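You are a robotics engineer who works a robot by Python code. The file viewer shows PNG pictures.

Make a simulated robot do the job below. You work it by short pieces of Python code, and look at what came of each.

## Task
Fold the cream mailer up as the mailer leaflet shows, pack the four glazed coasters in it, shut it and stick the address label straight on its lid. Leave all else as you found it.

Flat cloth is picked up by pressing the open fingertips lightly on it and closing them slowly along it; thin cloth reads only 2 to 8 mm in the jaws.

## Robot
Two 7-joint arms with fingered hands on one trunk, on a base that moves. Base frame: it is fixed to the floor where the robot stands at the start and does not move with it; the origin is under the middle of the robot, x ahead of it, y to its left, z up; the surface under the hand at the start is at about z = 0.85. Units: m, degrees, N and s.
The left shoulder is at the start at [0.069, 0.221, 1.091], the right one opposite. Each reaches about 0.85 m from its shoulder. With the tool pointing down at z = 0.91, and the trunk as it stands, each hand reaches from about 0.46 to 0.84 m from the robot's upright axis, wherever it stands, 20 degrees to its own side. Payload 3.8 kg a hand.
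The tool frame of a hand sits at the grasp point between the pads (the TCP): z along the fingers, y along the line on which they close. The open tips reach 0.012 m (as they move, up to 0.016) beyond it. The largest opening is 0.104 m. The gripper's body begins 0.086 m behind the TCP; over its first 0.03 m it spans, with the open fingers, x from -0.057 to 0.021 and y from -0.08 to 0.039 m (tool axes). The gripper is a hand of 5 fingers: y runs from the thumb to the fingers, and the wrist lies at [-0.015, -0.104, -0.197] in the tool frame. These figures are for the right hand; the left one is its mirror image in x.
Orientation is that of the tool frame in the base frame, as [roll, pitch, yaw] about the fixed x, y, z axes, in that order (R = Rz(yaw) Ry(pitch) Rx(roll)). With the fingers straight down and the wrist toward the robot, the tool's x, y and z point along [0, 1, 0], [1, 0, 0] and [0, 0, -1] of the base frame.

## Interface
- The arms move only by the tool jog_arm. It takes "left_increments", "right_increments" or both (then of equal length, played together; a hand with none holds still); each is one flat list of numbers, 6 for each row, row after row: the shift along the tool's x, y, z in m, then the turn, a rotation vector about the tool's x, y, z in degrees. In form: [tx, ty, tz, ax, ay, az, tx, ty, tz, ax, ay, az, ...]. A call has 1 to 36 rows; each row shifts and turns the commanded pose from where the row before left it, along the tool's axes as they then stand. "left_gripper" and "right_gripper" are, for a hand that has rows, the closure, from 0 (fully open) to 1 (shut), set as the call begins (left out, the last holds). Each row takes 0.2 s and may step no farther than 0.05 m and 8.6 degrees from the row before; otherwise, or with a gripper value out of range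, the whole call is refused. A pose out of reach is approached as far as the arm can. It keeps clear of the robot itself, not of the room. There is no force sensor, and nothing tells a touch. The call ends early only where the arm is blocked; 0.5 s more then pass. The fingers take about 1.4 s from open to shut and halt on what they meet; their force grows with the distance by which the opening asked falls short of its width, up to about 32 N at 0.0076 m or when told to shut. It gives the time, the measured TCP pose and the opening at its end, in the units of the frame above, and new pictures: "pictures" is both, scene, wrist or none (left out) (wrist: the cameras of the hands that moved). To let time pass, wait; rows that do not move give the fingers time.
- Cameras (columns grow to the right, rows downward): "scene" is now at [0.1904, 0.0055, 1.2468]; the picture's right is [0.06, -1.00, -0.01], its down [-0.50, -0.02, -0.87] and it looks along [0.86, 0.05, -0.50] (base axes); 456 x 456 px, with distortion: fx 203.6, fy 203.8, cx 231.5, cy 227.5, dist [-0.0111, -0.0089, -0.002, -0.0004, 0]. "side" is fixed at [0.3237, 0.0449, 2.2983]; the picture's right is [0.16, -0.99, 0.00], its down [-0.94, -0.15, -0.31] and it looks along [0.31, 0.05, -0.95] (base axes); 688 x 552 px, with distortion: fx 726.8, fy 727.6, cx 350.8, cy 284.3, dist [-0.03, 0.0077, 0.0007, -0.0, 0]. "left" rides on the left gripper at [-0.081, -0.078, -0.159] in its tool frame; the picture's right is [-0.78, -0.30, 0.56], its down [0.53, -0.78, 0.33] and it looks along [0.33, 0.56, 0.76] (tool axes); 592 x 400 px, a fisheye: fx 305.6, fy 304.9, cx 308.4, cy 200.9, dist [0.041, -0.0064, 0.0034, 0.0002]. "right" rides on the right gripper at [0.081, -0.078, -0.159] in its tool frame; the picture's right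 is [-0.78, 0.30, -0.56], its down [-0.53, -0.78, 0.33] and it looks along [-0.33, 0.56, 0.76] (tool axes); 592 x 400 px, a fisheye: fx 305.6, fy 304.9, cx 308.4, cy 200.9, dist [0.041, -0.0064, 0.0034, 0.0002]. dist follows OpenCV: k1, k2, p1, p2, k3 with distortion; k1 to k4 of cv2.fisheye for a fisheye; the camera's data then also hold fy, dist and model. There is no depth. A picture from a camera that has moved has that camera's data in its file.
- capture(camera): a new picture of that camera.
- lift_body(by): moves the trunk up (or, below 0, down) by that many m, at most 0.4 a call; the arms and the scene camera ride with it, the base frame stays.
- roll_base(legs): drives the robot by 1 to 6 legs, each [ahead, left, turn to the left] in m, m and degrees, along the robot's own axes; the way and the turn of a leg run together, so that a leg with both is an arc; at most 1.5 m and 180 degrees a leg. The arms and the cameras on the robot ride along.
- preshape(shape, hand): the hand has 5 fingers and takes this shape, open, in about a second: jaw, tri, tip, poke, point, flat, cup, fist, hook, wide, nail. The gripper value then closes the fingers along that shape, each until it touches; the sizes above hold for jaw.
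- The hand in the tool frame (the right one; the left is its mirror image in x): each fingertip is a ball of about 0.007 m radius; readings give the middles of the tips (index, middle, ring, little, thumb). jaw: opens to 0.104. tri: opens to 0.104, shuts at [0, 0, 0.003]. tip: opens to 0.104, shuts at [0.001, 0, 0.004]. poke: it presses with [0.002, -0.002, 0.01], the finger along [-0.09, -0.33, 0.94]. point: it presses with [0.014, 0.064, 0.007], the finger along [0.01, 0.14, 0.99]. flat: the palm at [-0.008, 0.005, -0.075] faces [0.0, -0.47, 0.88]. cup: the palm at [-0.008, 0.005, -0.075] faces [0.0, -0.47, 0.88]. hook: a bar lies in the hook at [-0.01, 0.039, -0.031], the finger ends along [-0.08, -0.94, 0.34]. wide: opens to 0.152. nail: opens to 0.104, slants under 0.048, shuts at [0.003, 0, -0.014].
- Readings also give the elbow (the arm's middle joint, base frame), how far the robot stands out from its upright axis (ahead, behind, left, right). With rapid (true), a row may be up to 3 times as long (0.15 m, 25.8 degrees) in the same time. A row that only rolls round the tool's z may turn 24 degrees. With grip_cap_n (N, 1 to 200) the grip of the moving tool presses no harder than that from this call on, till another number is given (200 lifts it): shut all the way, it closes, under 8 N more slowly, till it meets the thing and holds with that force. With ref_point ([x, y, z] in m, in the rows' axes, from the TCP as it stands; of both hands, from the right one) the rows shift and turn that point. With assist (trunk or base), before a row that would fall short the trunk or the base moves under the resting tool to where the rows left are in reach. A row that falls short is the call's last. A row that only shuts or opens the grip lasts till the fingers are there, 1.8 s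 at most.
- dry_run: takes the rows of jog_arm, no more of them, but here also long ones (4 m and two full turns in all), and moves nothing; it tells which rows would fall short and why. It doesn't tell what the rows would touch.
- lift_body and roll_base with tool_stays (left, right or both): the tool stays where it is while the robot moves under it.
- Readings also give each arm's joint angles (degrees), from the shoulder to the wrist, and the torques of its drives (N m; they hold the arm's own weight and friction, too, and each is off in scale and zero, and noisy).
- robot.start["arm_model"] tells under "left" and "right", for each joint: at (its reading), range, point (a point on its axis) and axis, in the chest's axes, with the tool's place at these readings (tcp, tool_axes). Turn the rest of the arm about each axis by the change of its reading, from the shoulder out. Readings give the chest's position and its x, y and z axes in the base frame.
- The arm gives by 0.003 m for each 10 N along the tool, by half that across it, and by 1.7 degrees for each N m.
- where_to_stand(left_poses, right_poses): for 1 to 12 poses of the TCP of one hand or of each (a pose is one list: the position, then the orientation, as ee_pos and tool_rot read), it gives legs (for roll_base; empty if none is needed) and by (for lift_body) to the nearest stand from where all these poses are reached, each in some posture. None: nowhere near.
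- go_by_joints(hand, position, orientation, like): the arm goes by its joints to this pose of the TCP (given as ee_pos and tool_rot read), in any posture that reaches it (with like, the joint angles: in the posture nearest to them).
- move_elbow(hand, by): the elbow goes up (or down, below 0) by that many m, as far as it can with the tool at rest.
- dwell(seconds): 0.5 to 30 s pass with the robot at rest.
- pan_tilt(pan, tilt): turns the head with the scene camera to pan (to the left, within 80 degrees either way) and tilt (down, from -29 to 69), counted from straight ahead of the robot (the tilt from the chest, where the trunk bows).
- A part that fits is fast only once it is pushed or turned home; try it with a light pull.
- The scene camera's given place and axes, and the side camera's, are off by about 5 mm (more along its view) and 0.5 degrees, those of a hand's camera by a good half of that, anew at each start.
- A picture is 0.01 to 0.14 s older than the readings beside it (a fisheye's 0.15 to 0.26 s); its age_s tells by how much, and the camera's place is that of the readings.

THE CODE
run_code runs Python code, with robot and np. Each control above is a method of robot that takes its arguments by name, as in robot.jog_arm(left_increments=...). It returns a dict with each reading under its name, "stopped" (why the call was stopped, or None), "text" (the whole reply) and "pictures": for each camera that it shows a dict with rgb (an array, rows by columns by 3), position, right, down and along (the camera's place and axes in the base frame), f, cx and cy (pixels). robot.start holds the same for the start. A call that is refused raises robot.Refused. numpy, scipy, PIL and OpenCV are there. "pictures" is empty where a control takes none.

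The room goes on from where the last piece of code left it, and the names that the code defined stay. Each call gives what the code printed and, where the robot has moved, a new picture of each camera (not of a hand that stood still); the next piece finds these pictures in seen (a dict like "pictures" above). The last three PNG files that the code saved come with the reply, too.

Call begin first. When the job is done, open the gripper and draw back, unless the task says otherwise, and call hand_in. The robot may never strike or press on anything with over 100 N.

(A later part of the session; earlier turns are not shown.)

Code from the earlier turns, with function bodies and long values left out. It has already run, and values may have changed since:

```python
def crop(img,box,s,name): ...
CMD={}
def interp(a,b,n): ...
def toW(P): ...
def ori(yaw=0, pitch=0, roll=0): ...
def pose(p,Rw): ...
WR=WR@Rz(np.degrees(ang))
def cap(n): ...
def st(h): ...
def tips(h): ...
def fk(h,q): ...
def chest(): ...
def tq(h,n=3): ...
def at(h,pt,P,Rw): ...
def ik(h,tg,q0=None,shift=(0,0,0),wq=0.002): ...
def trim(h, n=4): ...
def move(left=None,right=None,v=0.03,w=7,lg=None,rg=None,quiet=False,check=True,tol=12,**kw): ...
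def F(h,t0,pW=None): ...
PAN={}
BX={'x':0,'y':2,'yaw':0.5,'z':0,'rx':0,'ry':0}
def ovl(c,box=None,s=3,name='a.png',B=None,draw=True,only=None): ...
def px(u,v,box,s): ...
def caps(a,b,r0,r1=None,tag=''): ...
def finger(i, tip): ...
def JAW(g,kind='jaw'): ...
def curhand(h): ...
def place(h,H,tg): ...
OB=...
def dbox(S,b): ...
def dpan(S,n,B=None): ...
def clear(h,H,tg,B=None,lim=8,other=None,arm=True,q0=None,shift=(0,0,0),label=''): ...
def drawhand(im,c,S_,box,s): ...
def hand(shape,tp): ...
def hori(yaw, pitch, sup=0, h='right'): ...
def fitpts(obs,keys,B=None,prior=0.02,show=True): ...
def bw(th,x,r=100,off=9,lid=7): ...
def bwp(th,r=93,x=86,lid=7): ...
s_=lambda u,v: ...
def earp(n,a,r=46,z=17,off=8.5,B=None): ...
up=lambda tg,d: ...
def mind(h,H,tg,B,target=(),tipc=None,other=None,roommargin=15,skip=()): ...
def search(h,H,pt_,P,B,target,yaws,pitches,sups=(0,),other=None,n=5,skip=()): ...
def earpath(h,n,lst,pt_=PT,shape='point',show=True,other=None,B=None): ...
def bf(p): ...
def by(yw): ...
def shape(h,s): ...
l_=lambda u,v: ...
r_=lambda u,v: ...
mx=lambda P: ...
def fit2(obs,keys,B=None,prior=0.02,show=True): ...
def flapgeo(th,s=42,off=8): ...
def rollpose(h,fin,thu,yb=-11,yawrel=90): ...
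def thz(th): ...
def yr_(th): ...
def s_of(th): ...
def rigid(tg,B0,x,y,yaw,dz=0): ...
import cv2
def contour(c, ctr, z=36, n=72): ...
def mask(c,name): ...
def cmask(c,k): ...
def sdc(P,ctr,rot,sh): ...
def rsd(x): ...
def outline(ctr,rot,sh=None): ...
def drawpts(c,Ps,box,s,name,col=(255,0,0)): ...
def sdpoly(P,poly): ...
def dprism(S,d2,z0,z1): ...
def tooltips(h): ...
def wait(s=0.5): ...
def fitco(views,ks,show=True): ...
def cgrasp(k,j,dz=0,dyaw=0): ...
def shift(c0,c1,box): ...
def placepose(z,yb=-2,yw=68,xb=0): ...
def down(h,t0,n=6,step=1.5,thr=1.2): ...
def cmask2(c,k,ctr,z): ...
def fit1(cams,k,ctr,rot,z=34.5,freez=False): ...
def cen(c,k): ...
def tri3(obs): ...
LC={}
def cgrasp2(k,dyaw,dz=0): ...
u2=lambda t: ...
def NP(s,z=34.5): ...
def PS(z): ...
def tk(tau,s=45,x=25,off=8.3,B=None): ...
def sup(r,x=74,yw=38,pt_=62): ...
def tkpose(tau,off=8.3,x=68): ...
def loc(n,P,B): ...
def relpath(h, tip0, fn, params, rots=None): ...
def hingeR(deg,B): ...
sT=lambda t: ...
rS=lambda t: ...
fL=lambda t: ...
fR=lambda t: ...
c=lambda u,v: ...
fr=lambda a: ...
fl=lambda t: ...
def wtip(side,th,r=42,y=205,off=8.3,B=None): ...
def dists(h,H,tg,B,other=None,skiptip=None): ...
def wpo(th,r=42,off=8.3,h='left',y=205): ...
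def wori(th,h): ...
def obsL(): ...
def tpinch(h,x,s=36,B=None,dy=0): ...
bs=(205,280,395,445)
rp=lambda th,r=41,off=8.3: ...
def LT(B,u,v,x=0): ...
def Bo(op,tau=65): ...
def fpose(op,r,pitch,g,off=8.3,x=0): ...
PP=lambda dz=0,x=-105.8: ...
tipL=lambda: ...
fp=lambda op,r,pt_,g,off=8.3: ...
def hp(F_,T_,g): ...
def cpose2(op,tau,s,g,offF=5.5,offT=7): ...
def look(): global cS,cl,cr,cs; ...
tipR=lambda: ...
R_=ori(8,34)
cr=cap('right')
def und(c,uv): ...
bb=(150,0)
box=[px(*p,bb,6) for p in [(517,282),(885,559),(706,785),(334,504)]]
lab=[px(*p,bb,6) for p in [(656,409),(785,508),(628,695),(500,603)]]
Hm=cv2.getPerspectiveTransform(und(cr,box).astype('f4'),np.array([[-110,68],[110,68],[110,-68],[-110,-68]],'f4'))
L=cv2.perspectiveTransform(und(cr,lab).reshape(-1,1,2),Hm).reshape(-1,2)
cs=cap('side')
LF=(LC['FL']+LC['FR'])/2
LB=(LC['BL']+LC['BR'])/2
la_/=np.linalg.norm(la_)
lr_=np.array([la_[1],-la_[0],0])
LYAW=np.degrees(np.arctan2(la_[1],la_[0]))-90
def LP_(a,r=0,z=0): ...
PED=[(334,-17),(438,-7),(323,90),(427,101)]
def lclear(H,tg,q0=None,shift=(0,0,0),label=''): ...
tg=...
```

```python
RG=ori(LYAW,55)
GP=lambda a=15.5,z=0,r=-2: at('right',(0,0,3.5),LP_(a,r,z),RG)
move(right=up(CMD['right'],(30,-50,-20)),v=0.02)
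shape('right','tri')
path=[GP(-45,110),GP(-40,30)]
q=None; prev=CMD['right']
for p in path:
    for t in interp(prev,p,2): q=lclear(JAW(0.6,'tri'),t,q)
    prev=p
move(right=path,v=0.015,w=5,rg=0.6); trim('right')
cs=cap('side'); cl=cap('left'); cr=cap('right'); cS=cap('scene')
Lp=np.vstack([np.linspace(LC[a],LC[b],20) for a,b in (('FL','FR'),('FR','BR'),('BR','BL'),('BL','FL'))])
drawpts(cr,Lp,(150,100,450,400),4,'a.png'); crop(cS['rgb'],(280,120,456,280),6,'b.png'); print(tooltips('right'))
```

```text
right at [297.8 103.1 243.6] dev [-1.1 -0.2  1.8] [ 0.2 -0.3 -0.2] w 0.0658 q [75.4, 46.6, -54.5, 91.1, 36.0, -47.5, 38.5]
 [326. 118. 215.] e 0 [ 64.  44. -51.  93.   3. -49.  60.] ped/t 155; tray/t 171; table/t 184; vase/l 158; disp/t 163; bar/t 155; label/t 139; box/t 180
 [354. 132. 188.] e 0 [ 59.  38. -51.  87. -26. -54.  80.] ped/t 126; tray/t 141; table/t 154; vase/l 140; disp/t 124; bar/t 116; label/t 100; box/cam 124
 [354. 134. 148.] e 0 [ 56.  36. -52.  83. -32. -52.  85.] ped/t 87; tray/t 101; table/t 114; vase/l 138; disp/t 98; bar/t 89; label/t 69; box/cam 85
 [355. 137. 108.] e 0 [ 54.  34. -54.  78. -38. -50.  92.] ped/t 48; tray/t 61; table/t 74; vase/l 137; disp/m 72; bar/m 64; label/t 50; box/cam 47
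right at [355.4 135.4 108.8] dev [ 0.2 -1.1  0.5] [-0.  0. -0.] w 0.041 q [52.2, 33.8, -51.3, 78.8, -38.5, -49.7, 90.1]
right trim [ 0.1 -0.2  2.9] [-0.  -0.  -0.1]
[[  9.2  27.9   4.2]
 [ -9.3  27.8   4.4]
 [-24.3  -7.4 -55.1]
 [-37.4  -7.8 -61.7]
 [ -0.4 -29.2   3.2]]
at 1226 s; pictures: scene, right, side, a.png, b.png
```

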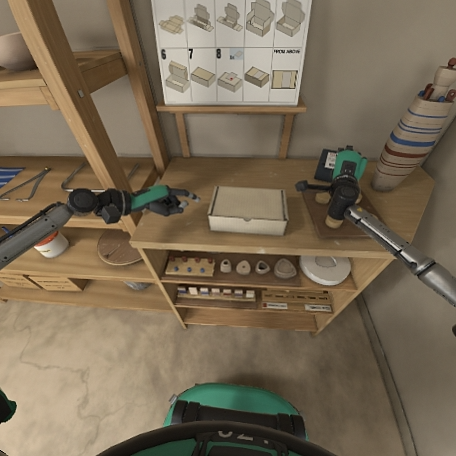

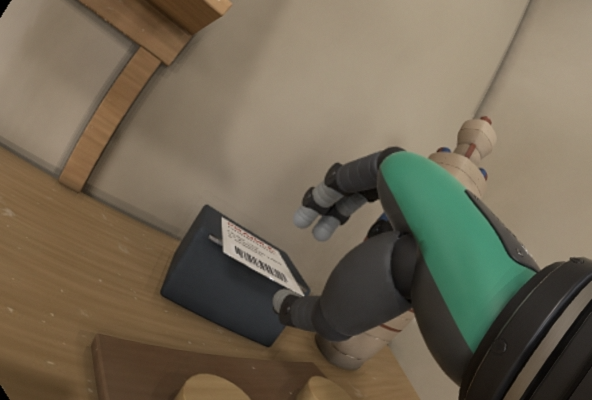

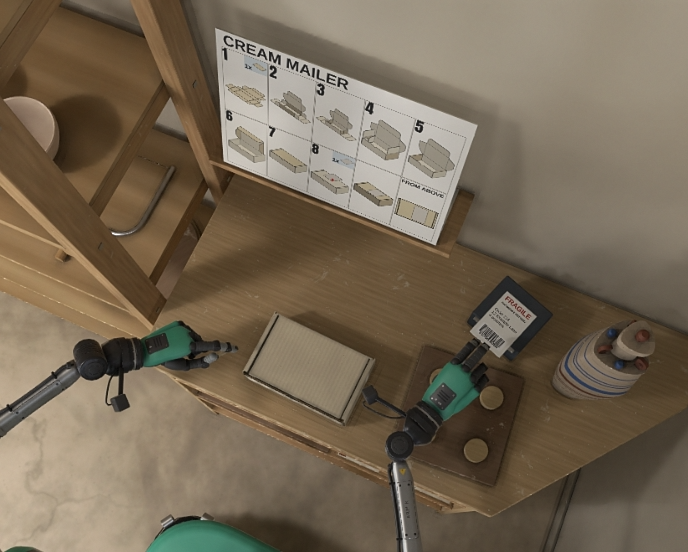

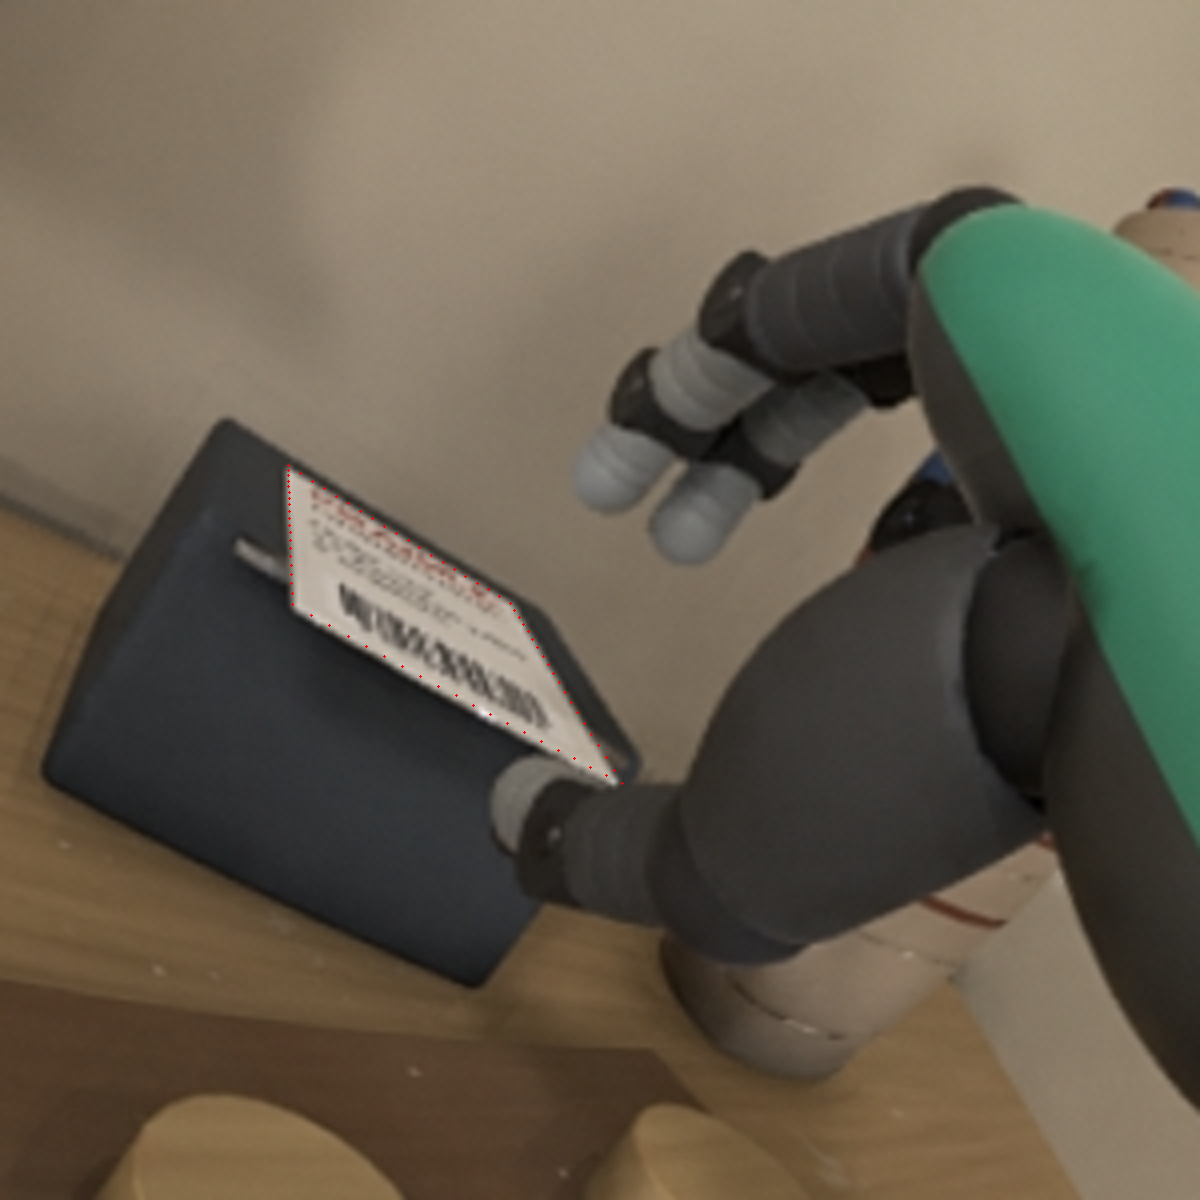

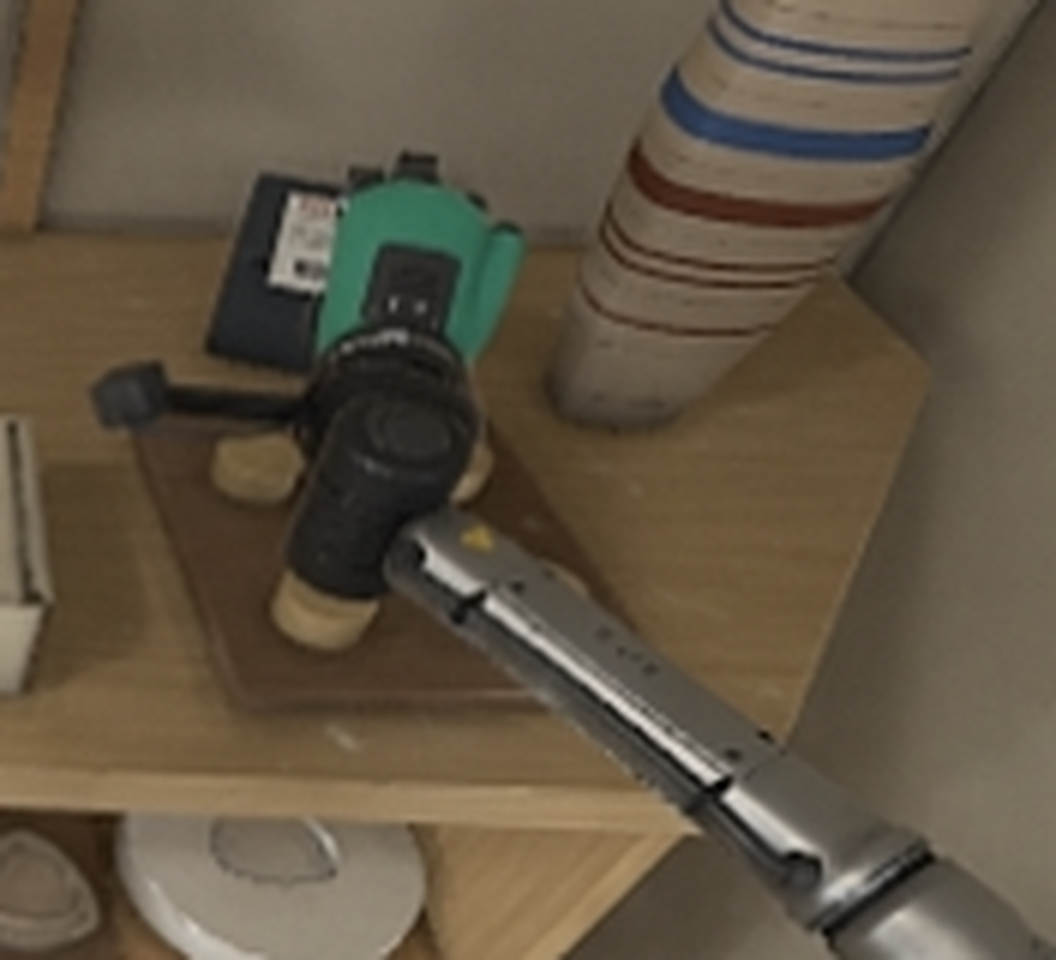

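```python
q,e,ea,pt=ik('right',CMD['right']); print(np.round(pt[4:]))
q2,e,ea,pt2=ik('right',GP()); print(np.round(pt2[4:]),np.round(q2))
_,_,ax,_=fk('right',q); cp,cR=chest(); a6=WR.T@(cR@ax[5]); print(a6)
P6=[pt[5]+a6*s for s in range(-80,81,10)]
drawpts(cl,P6,(380,0,592,200),6,'a.png'); drawpts(cS,P6,(290,150,400,250),9,'b.png')
```

```text
[[ 416. -269.  134.]
 [ 300.  -78.  136.]
 [ 317.  -26.  138.]]
[[ 395. -233.  133.]
 [ 317.  -26.  106.]
 [ 335.   26.  108.]] [ 60.  25. -55.  54. -48. -40. 103.]
[-0.0302 -0.0267  0.9992]
at 1226 s; pictures: a.png, b.png
```

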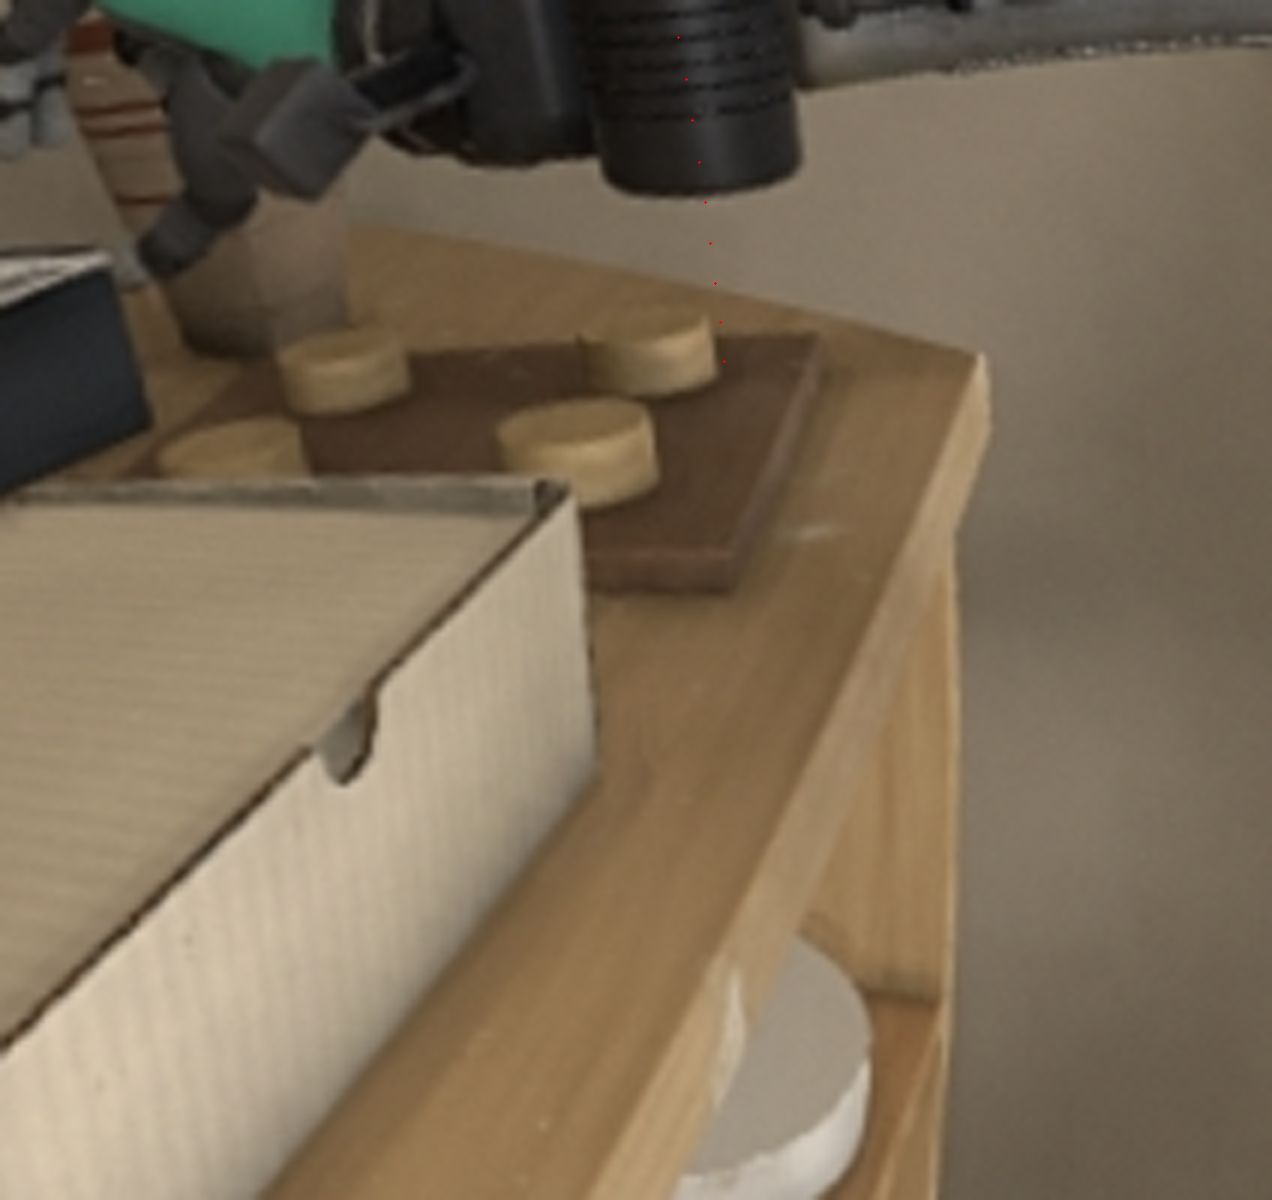

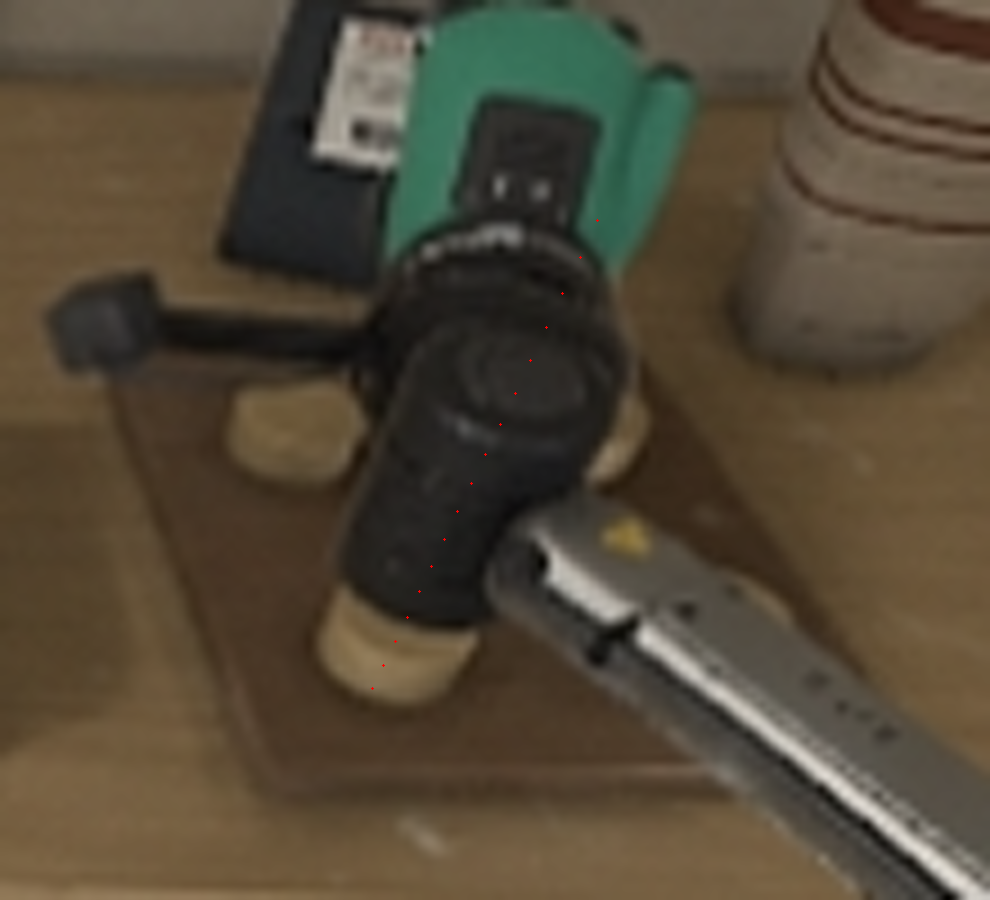

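```python
RG=ori(LYAW,59)
path=[GP(-12,25),GP(-12,0),GP(14.5,0)]
q=None
for p in path: q=lclear(JAW(0.7,'tri'),p,q)
move(right=path[0],v=0.008,w=3,rg=0.68); move(right=path[1],v=0.005); wait(0.5)
t0R=tq('right',2)
cr=cap('right'); cl=cap('left'); drawpts(cr,Lp,(150,100,450,400),4,'a.png'); crop(cl['rgb'],(360,0,592,200),5,'b.png')
print([np.round([(t-LF)@lr_,(t-LF)@la_,t[2]-LF[2]],1).tolist() for t in tips('right')[[0,1,4]]])
```

```text
[364. 163. 103.] e 0 [ 56.  30. -54.  67. -49. -46. 101.] ped/wrist 34; tray/wrist 50; table/wrist 63; vase/l 122; disp/m 50; bar/t 42; label/t 18; box/cam 35
 [364. 163.  78.] e 0 [ 55.  28. -55.  63. -53. -45. 106.] ped/wrist 9; tray/wrist 25; table/wrist 38; vase/l 122; disp/m 33; bar/m 24; label/i 12; box/cam 17
 [372. 188.  78.] e 0 [ 59.  24. -56.  52. -56. -41. 111.] ped/wrist 9; tray/wrist 25; table/wrist 38; vase/l 111; disp/i 15; bar/i 13; label/t 9; box/cam 23
right at [362.3 161.9 101.3] dev [-1.7 -1.1 -1.8] [-0.4 -0.2 -0.1] w 0.032 q [55.1, 29.7, -53.1, 67.6, -48.4, -45.7, 99.7]
right at [362.9 161.3  74.7] dev [-1.1 -1.7 -3.4] [ 0.2 -0.2  0.1] w 0.0321 q [54.0, 27.8, -53.8, 62.9, -54.2, -44.9, 106.0]
[[-10.1, -1.3, 15.2], [6.3, -1.7, 16.2], [-1.2, -27.2, -23.6]]
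at 1230 s; pictures: scene, right, side, a.png, b.png
```

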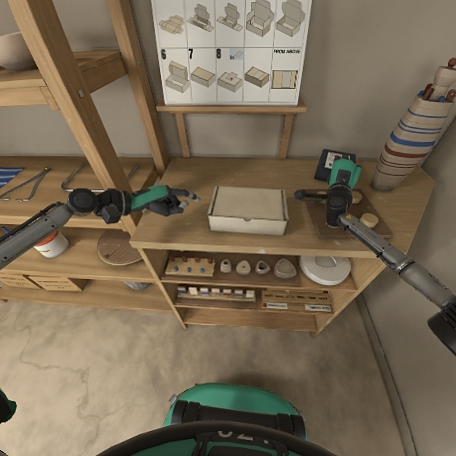

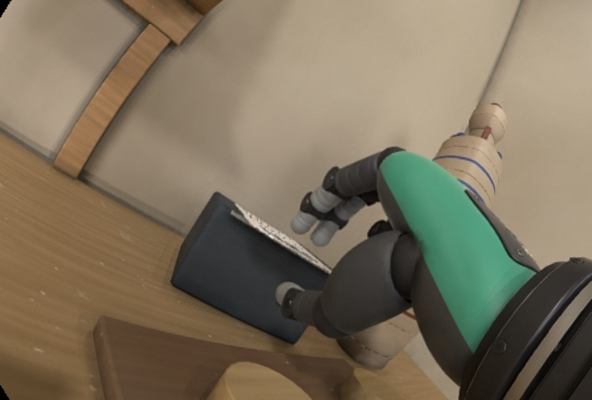

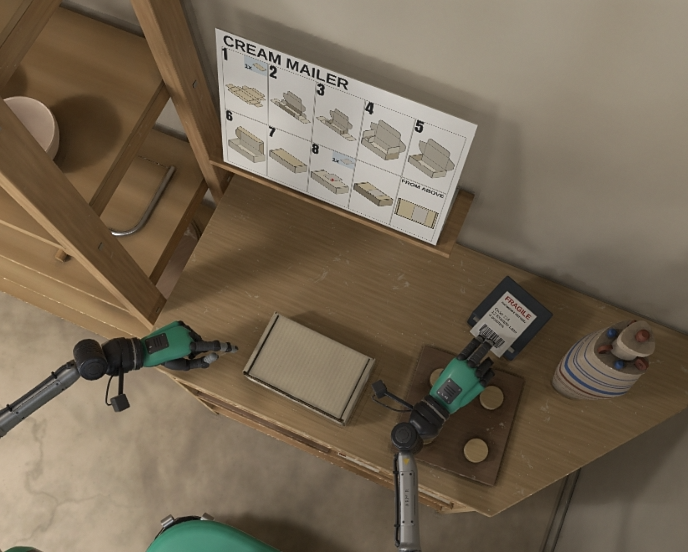

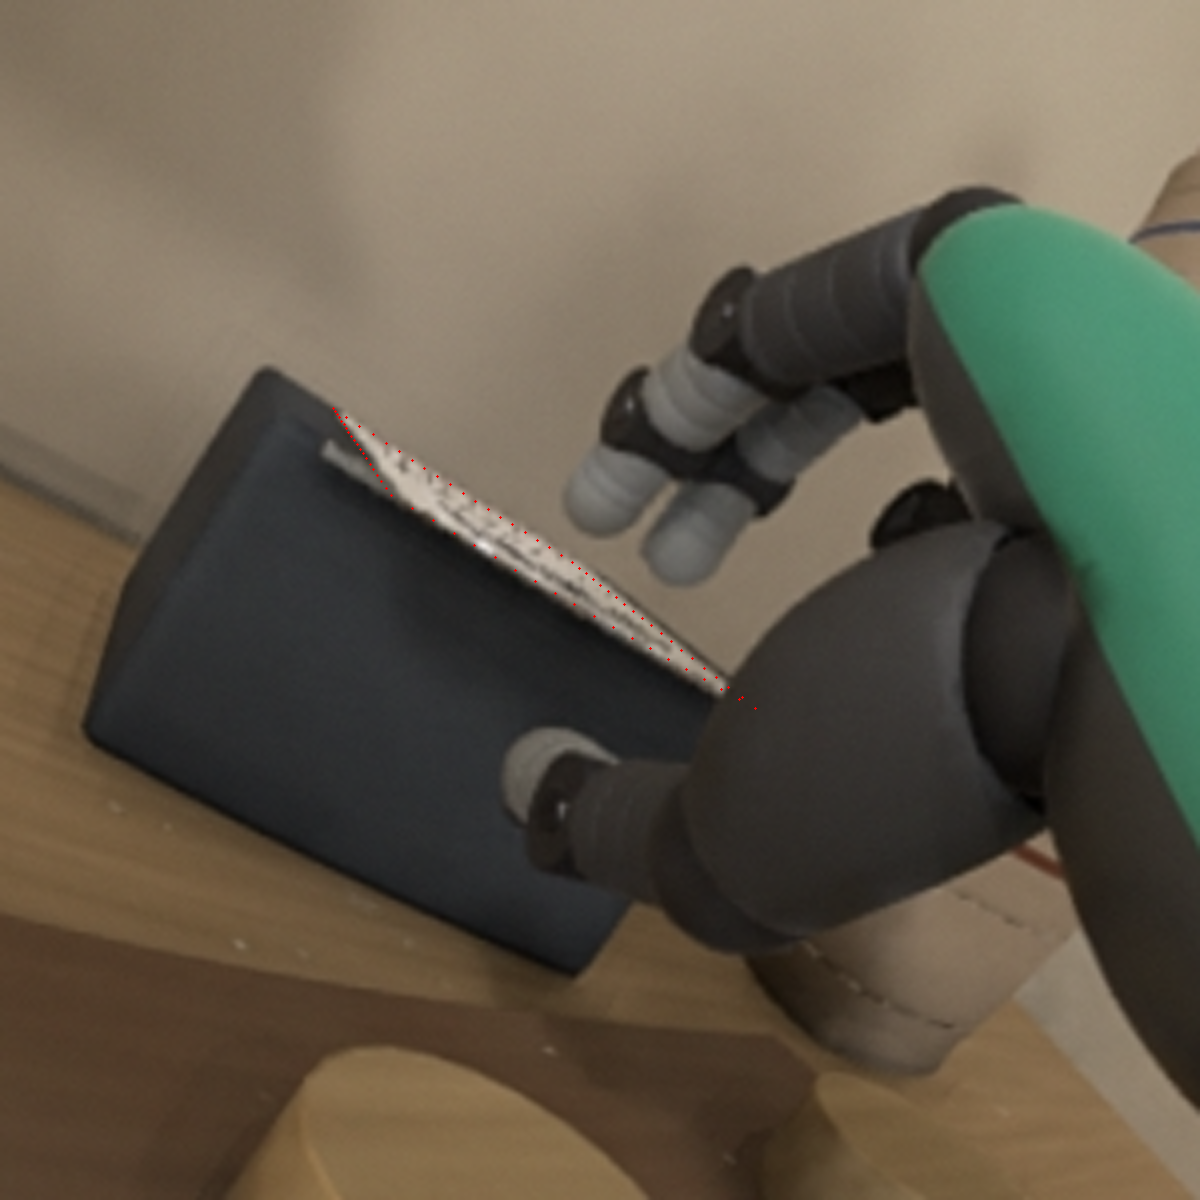

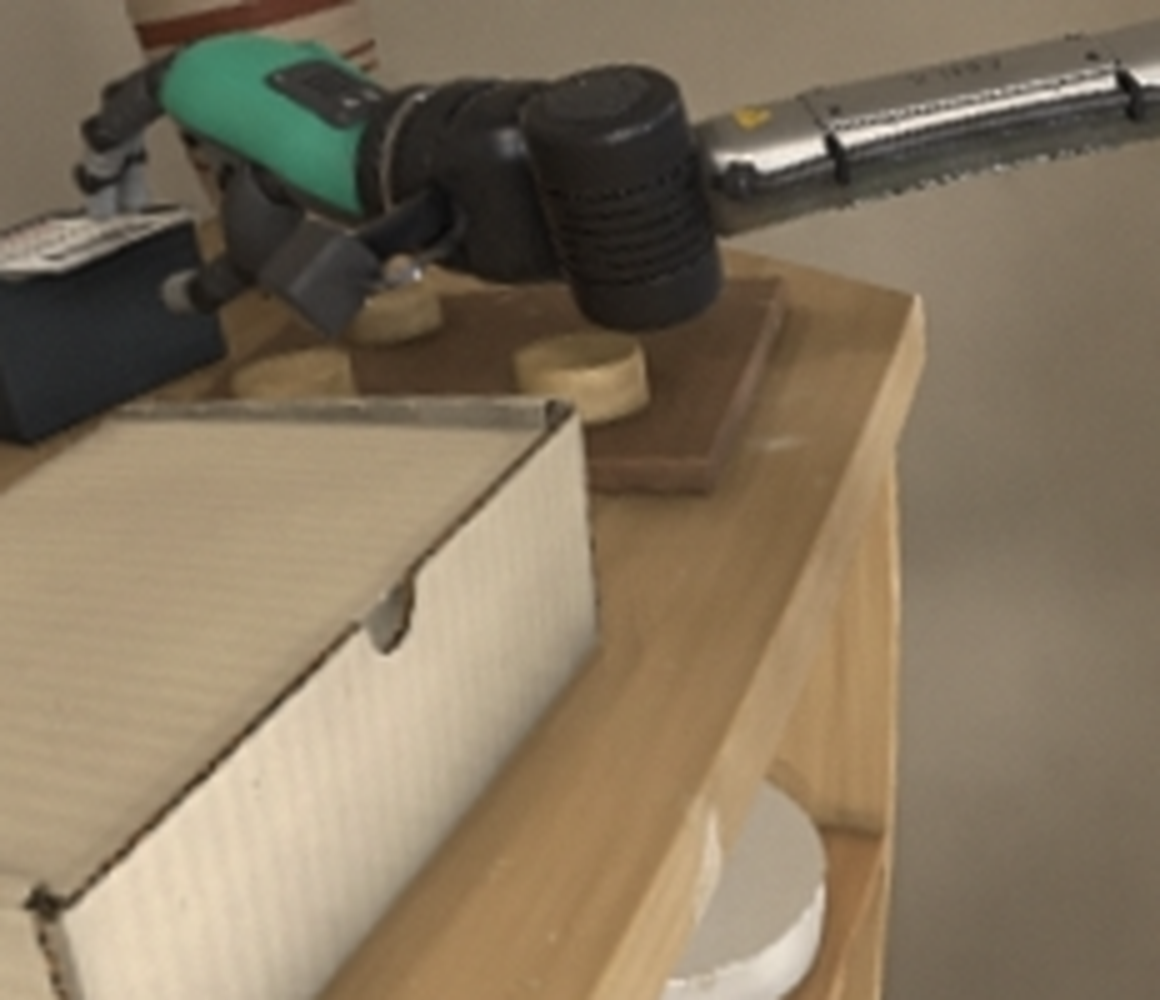

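```python
move(right=[GP(-12,5,-1),GP(16,5,-1)],v=0.005); wait(0.5)
lt=lambda: [np.round([(t-LF)@lr_,(t-LF)@la_,t[2]-LF[2]],1).tolist() for t in tips('right')[[0,1,4]]]
print(lt()); t0R=tq('right',2)
move(right=[CMD['right']]*3,rg=0.88,grip_cap_n=5,check=False); wait(0.6); print(lt())
cr=cap('right'); drawpts(cr,Lp,(180,120,420,340),5,'a.png'); print(F('right',t0R))
```

```text
right at [373.9 189.3  82. ] dev [ 0.2  0.1 -1.1] [ 0.1 -0.  -0. ] w 0.0321 q [58.8, 23.8, -53.9, 52.4, -57.1, -40.4, 109.8]
[[-8.8, 28.5, 22.6], [7.6, 28.0, 23.5], [-0.0, 2.5, -16.2]]
right at [373.7 189.2  82.2] dev [-0.  -0.  -0.9] [ 0.1 -0.  -0. ] w 0.0108 q [58.8, 23.9, -53.9, 52.5, -57.0, -40.4, 109.8]
[[-9.8, 22.9, 15.4], [8.4, 23.7, 15.6], [-1.1, 8.6, -8.0]]
[-0.2 -0.3  0.1]
at 1236 s; pictures: scene, right, side, a.png
```

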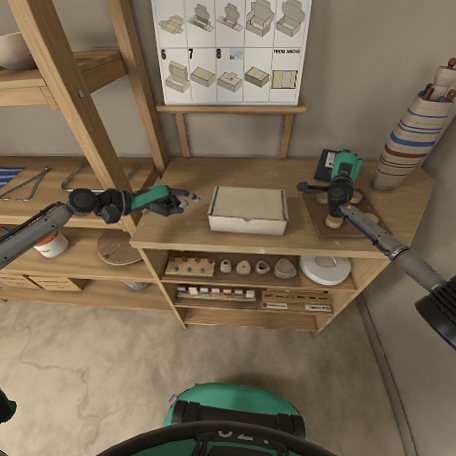

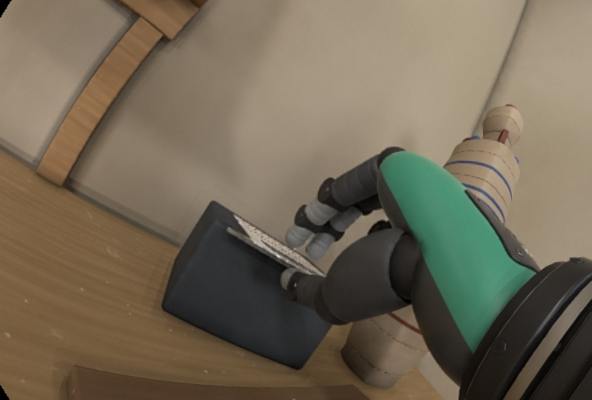

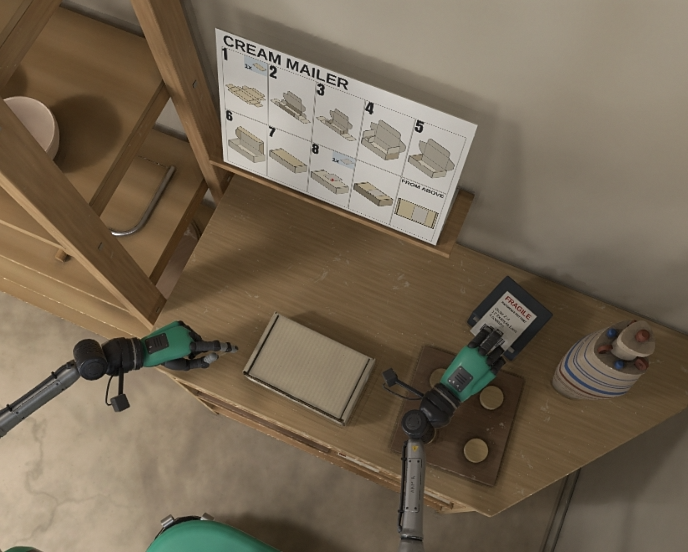

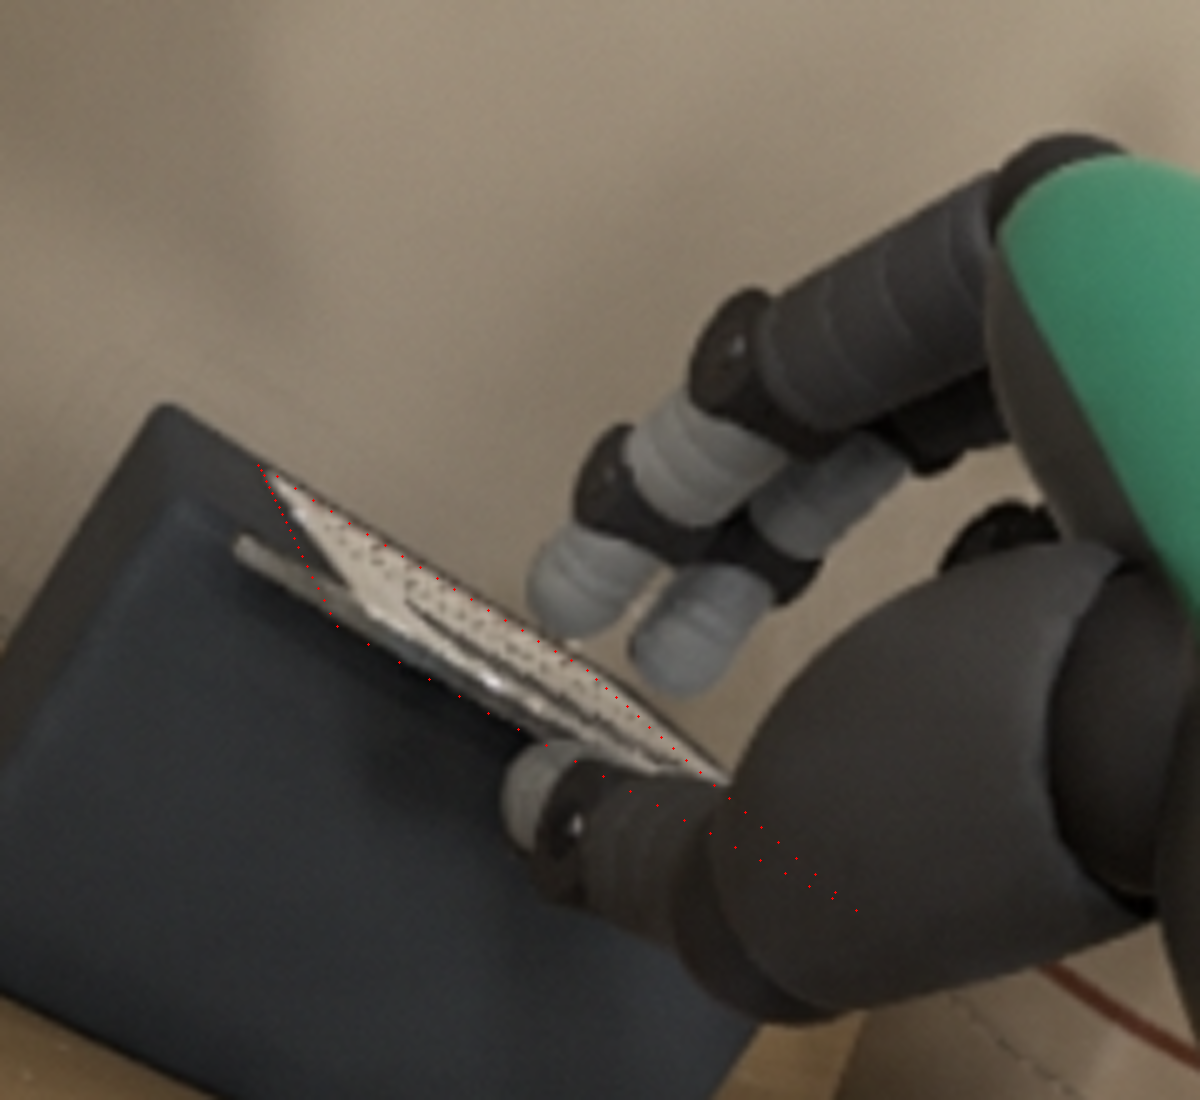

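```python
move(right=[CMD['right']]*3,rg=1.0,grip_cap_n=5,check=False); wait(1.0); print(lt()); print(tooltips('right')[[0,1,4]]); st('right')
cr=cap('right'); cl=cap('left'); cs=cap('side'); drawpts(cr,Lp,(180,120,420,340),5,'a.png'); crop(cl['rgb'],(320,20,440,110),10,'b.png'); drawpts(cs,Lp,(445,265,565,375),9,'c.png'); print(F('right',t0R))
```

```text
right at [372.4 190.4  83.8] dev [-1.3  1.2  0.7] [ 0.2 -0.2 -0.1] w 0.0007 q [58.8, 23.8, -53.9, 52.4, -57.3, -40.5, 110.0]
[[-12.0, 20.4, 10.7], [6.0, 20.9, 11.4], [-3.0, 12.5, -1.2]]
[[ 9.3  6.3  4.1]
 [-8.7  7.1  4.2]
 [ 0.3 -8.   3.4]]
right at [372.3 190.4  83.7] dev [-1.4  1.2  0.6] [ 0.2 -0.2 -0.1] w 0.0007 q [58.8, 23.8, -53.9, 52.4, -57.3, -40.5, 110.1]
[-0.  -0.6  1.7]
at 1238 s; pictures: scene, right, side, a.png, b.png, c.png
```

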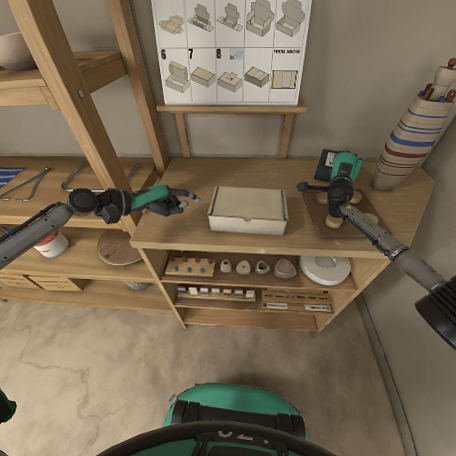

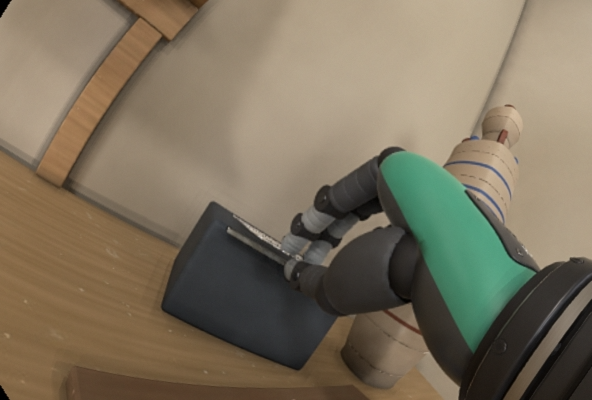

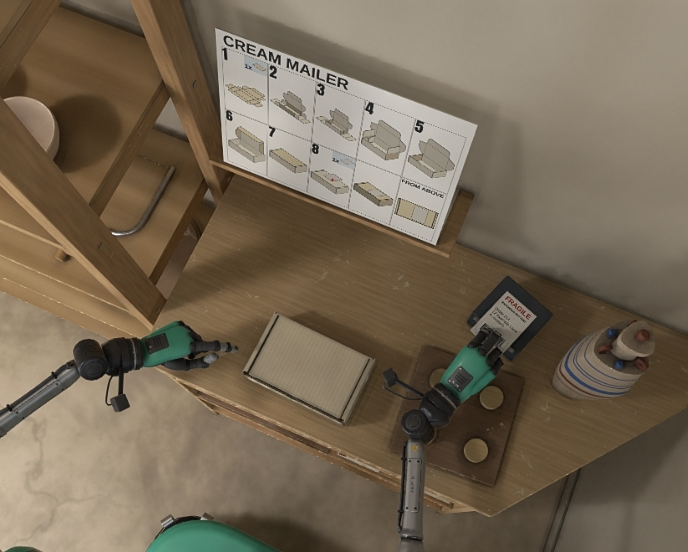

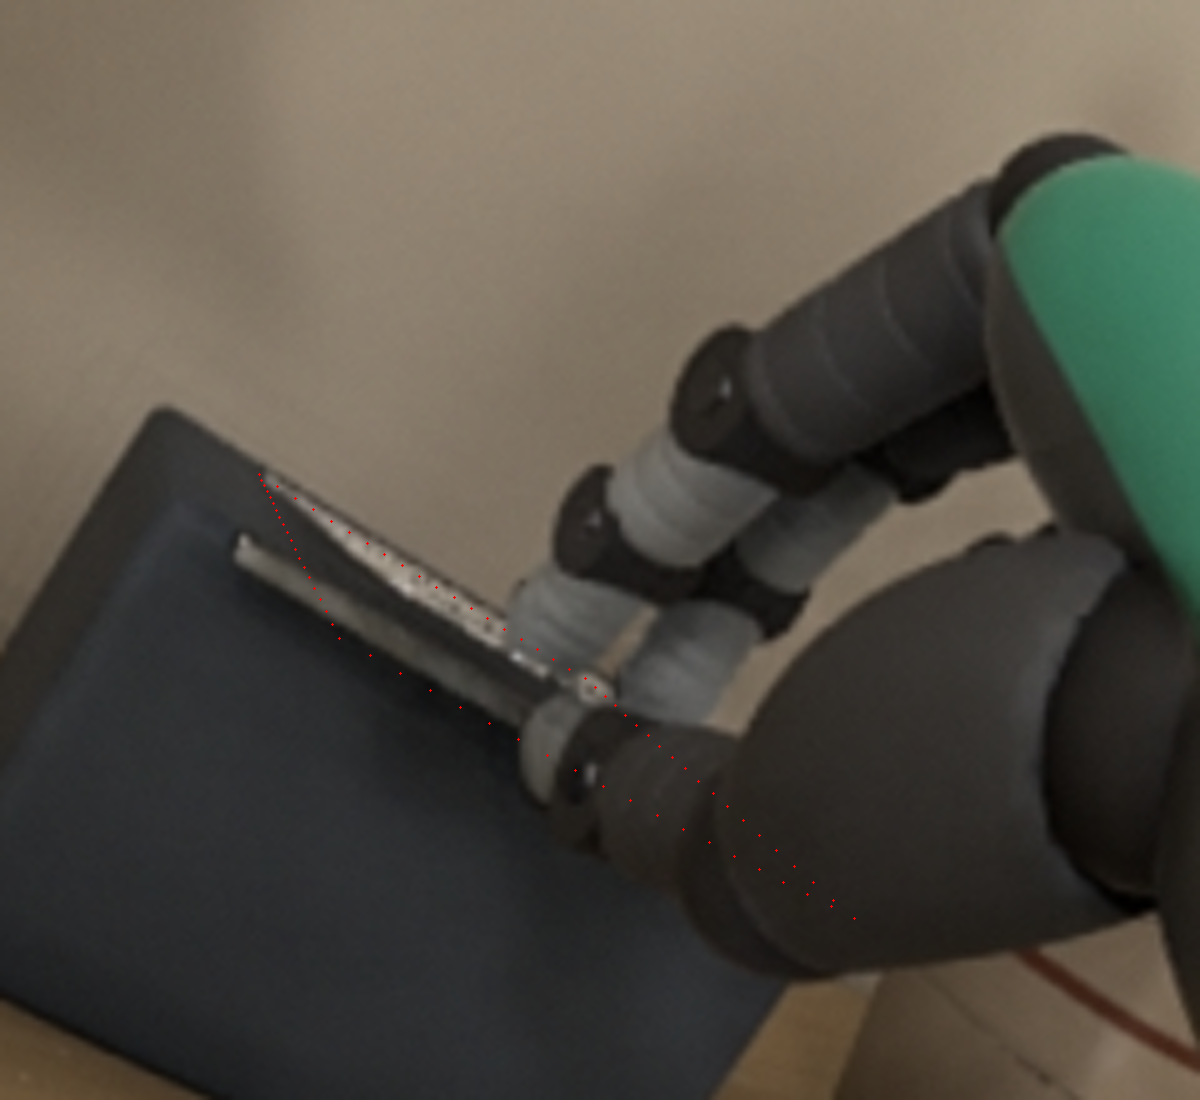

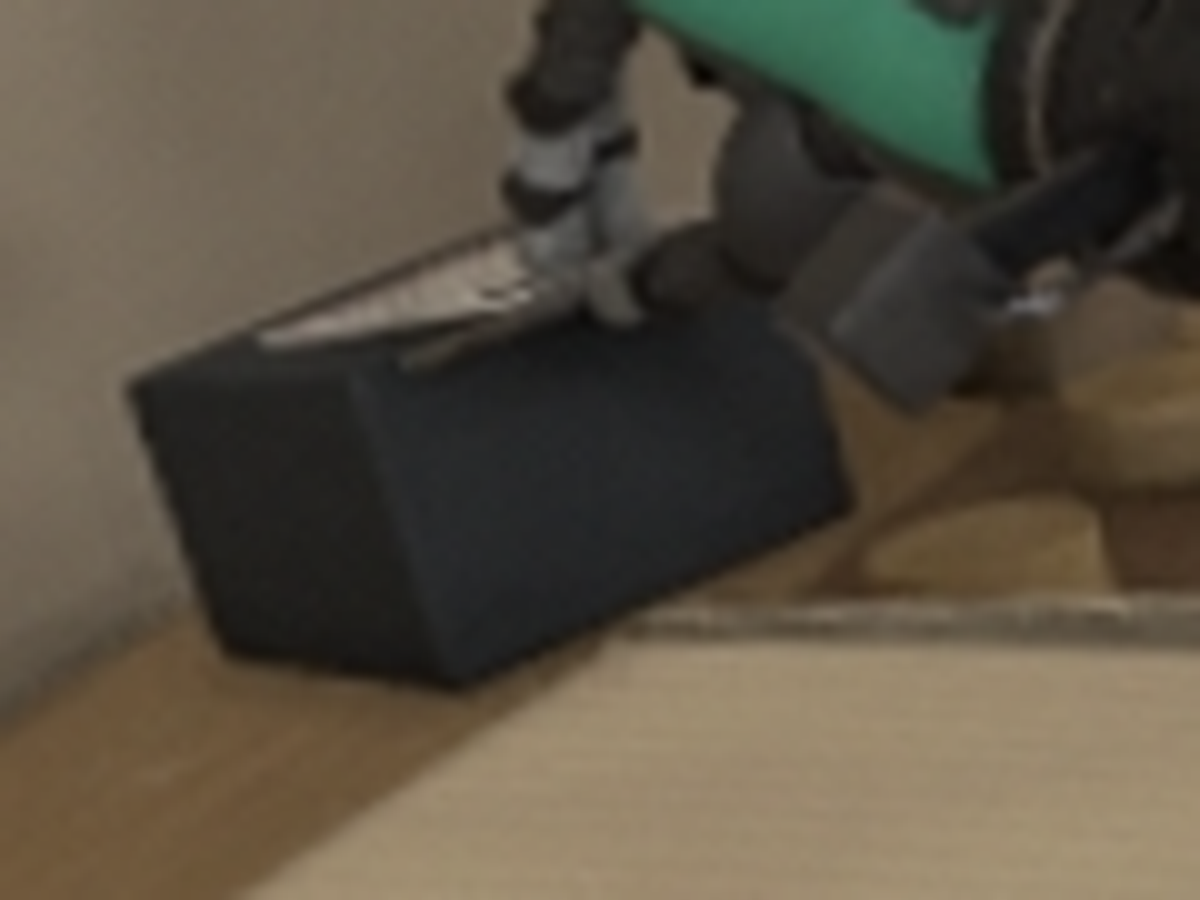

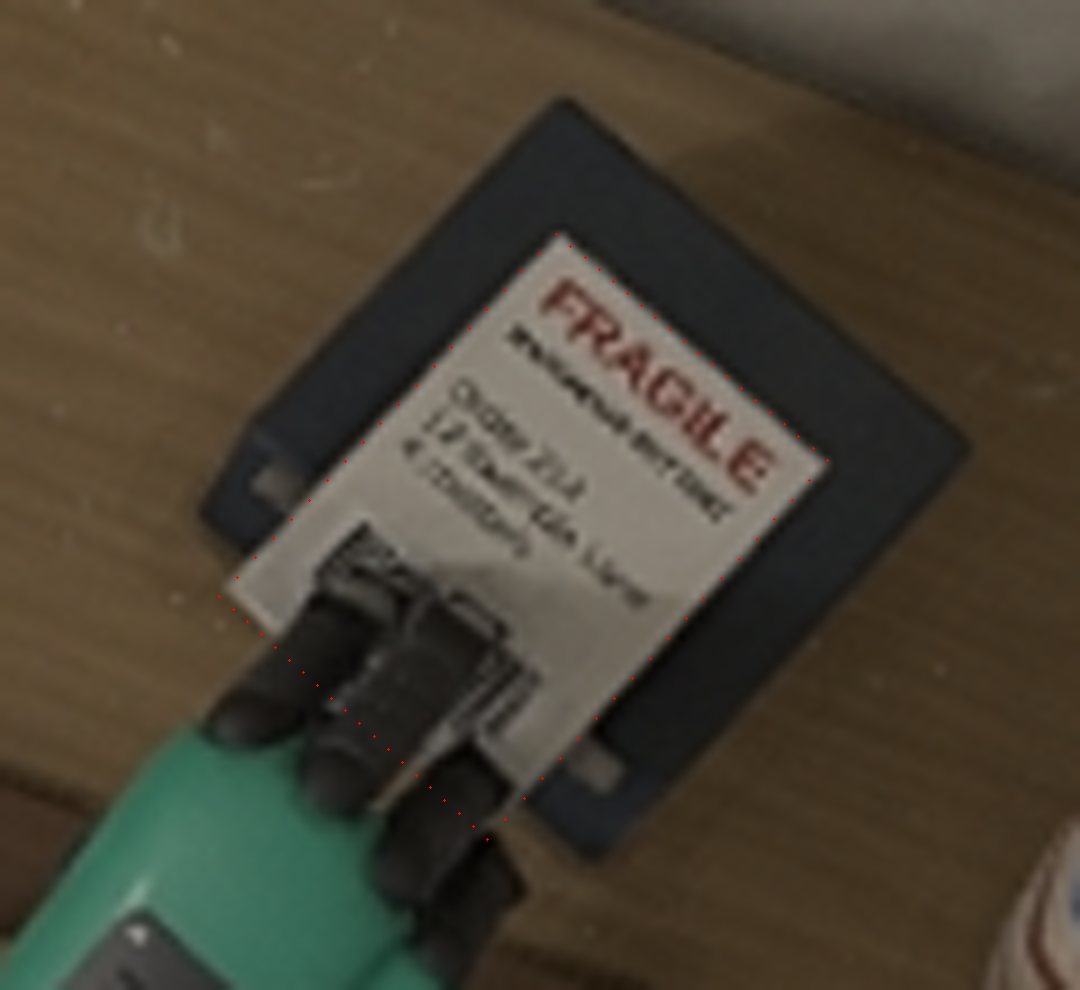

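```python
def GQ(a,z,p): return at('right',(0,0,3.5),LP_(a,-1,z),ori(LYAW,p))
path=[GQ(16.5,12,61),GQ(18,20,64),GQ(20,28,67)]
q=None
for p in path: q=lclear(JAW(1,'tri'),p,q)
move(right=path,v=0.003,w=1.5,rg=1.0,grip_cap_n=12); wait(0.6)
print(lt()); print(tooltips('right')[[0,1,4]])
cr=cap('right'); cl=cap('left'); cs=cap('side'); drawpts(cr,Lp,(180,120,420,340),5,'a.png'); crop(cl['rgb'],(320,0,440,110),10,'b.png'); drawpts(cs,Lp,(445,265,565,375),9,'c.png'); print(F('right',t0R))
```

```text
[374. 190.  90.] e 0 [ 59.  24. -54.  52. -60. -41. 112.] ped/wrist 13; tray/wrist 29; table/wrist 42; vase/l 110; disp/t 16; bar/t 6; label/t -2; box/cam 27
 [374. 191.  98.] e 0 [ 60.  24. -56.  51. -64. -42. 117.] ped/wrist 9; tray/wrist 25; table/wrist 38; vase/l 110; disp/t 18; bar/t 10; label/t 6; box/cam 27
 [375. 193. 106.] e 0 [ 61.  23. -57.  49. -68. -44. 122.] ped/wrist 5; tray/wrist 21; table/wrist 34; vase/l 110; disp/t 22; bar/t 16; label/t 13; box/cam 26
right at [374.6 193.8 104.6] dev [-0.3  1.  -1.1] [-0.2 -0.2 -0.2] w 0.0 q [60.0, 22.9, -56.4, 48.9, -68.6, -44.0, 121.1]
[[-10.6, 23.8, 31.2], [7.5, 21.9, 31.7], [-3.3, 17.1, 22.2]]
[[ 9.   5.   4.5]
 [-9.1  4.7  2.6]
 [ 1.7 -5.9  2. ]]
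[-0.1  2.6  0.4]
at 1241 s; pictures: scene, right, side, a.png, b.png, c.png
```

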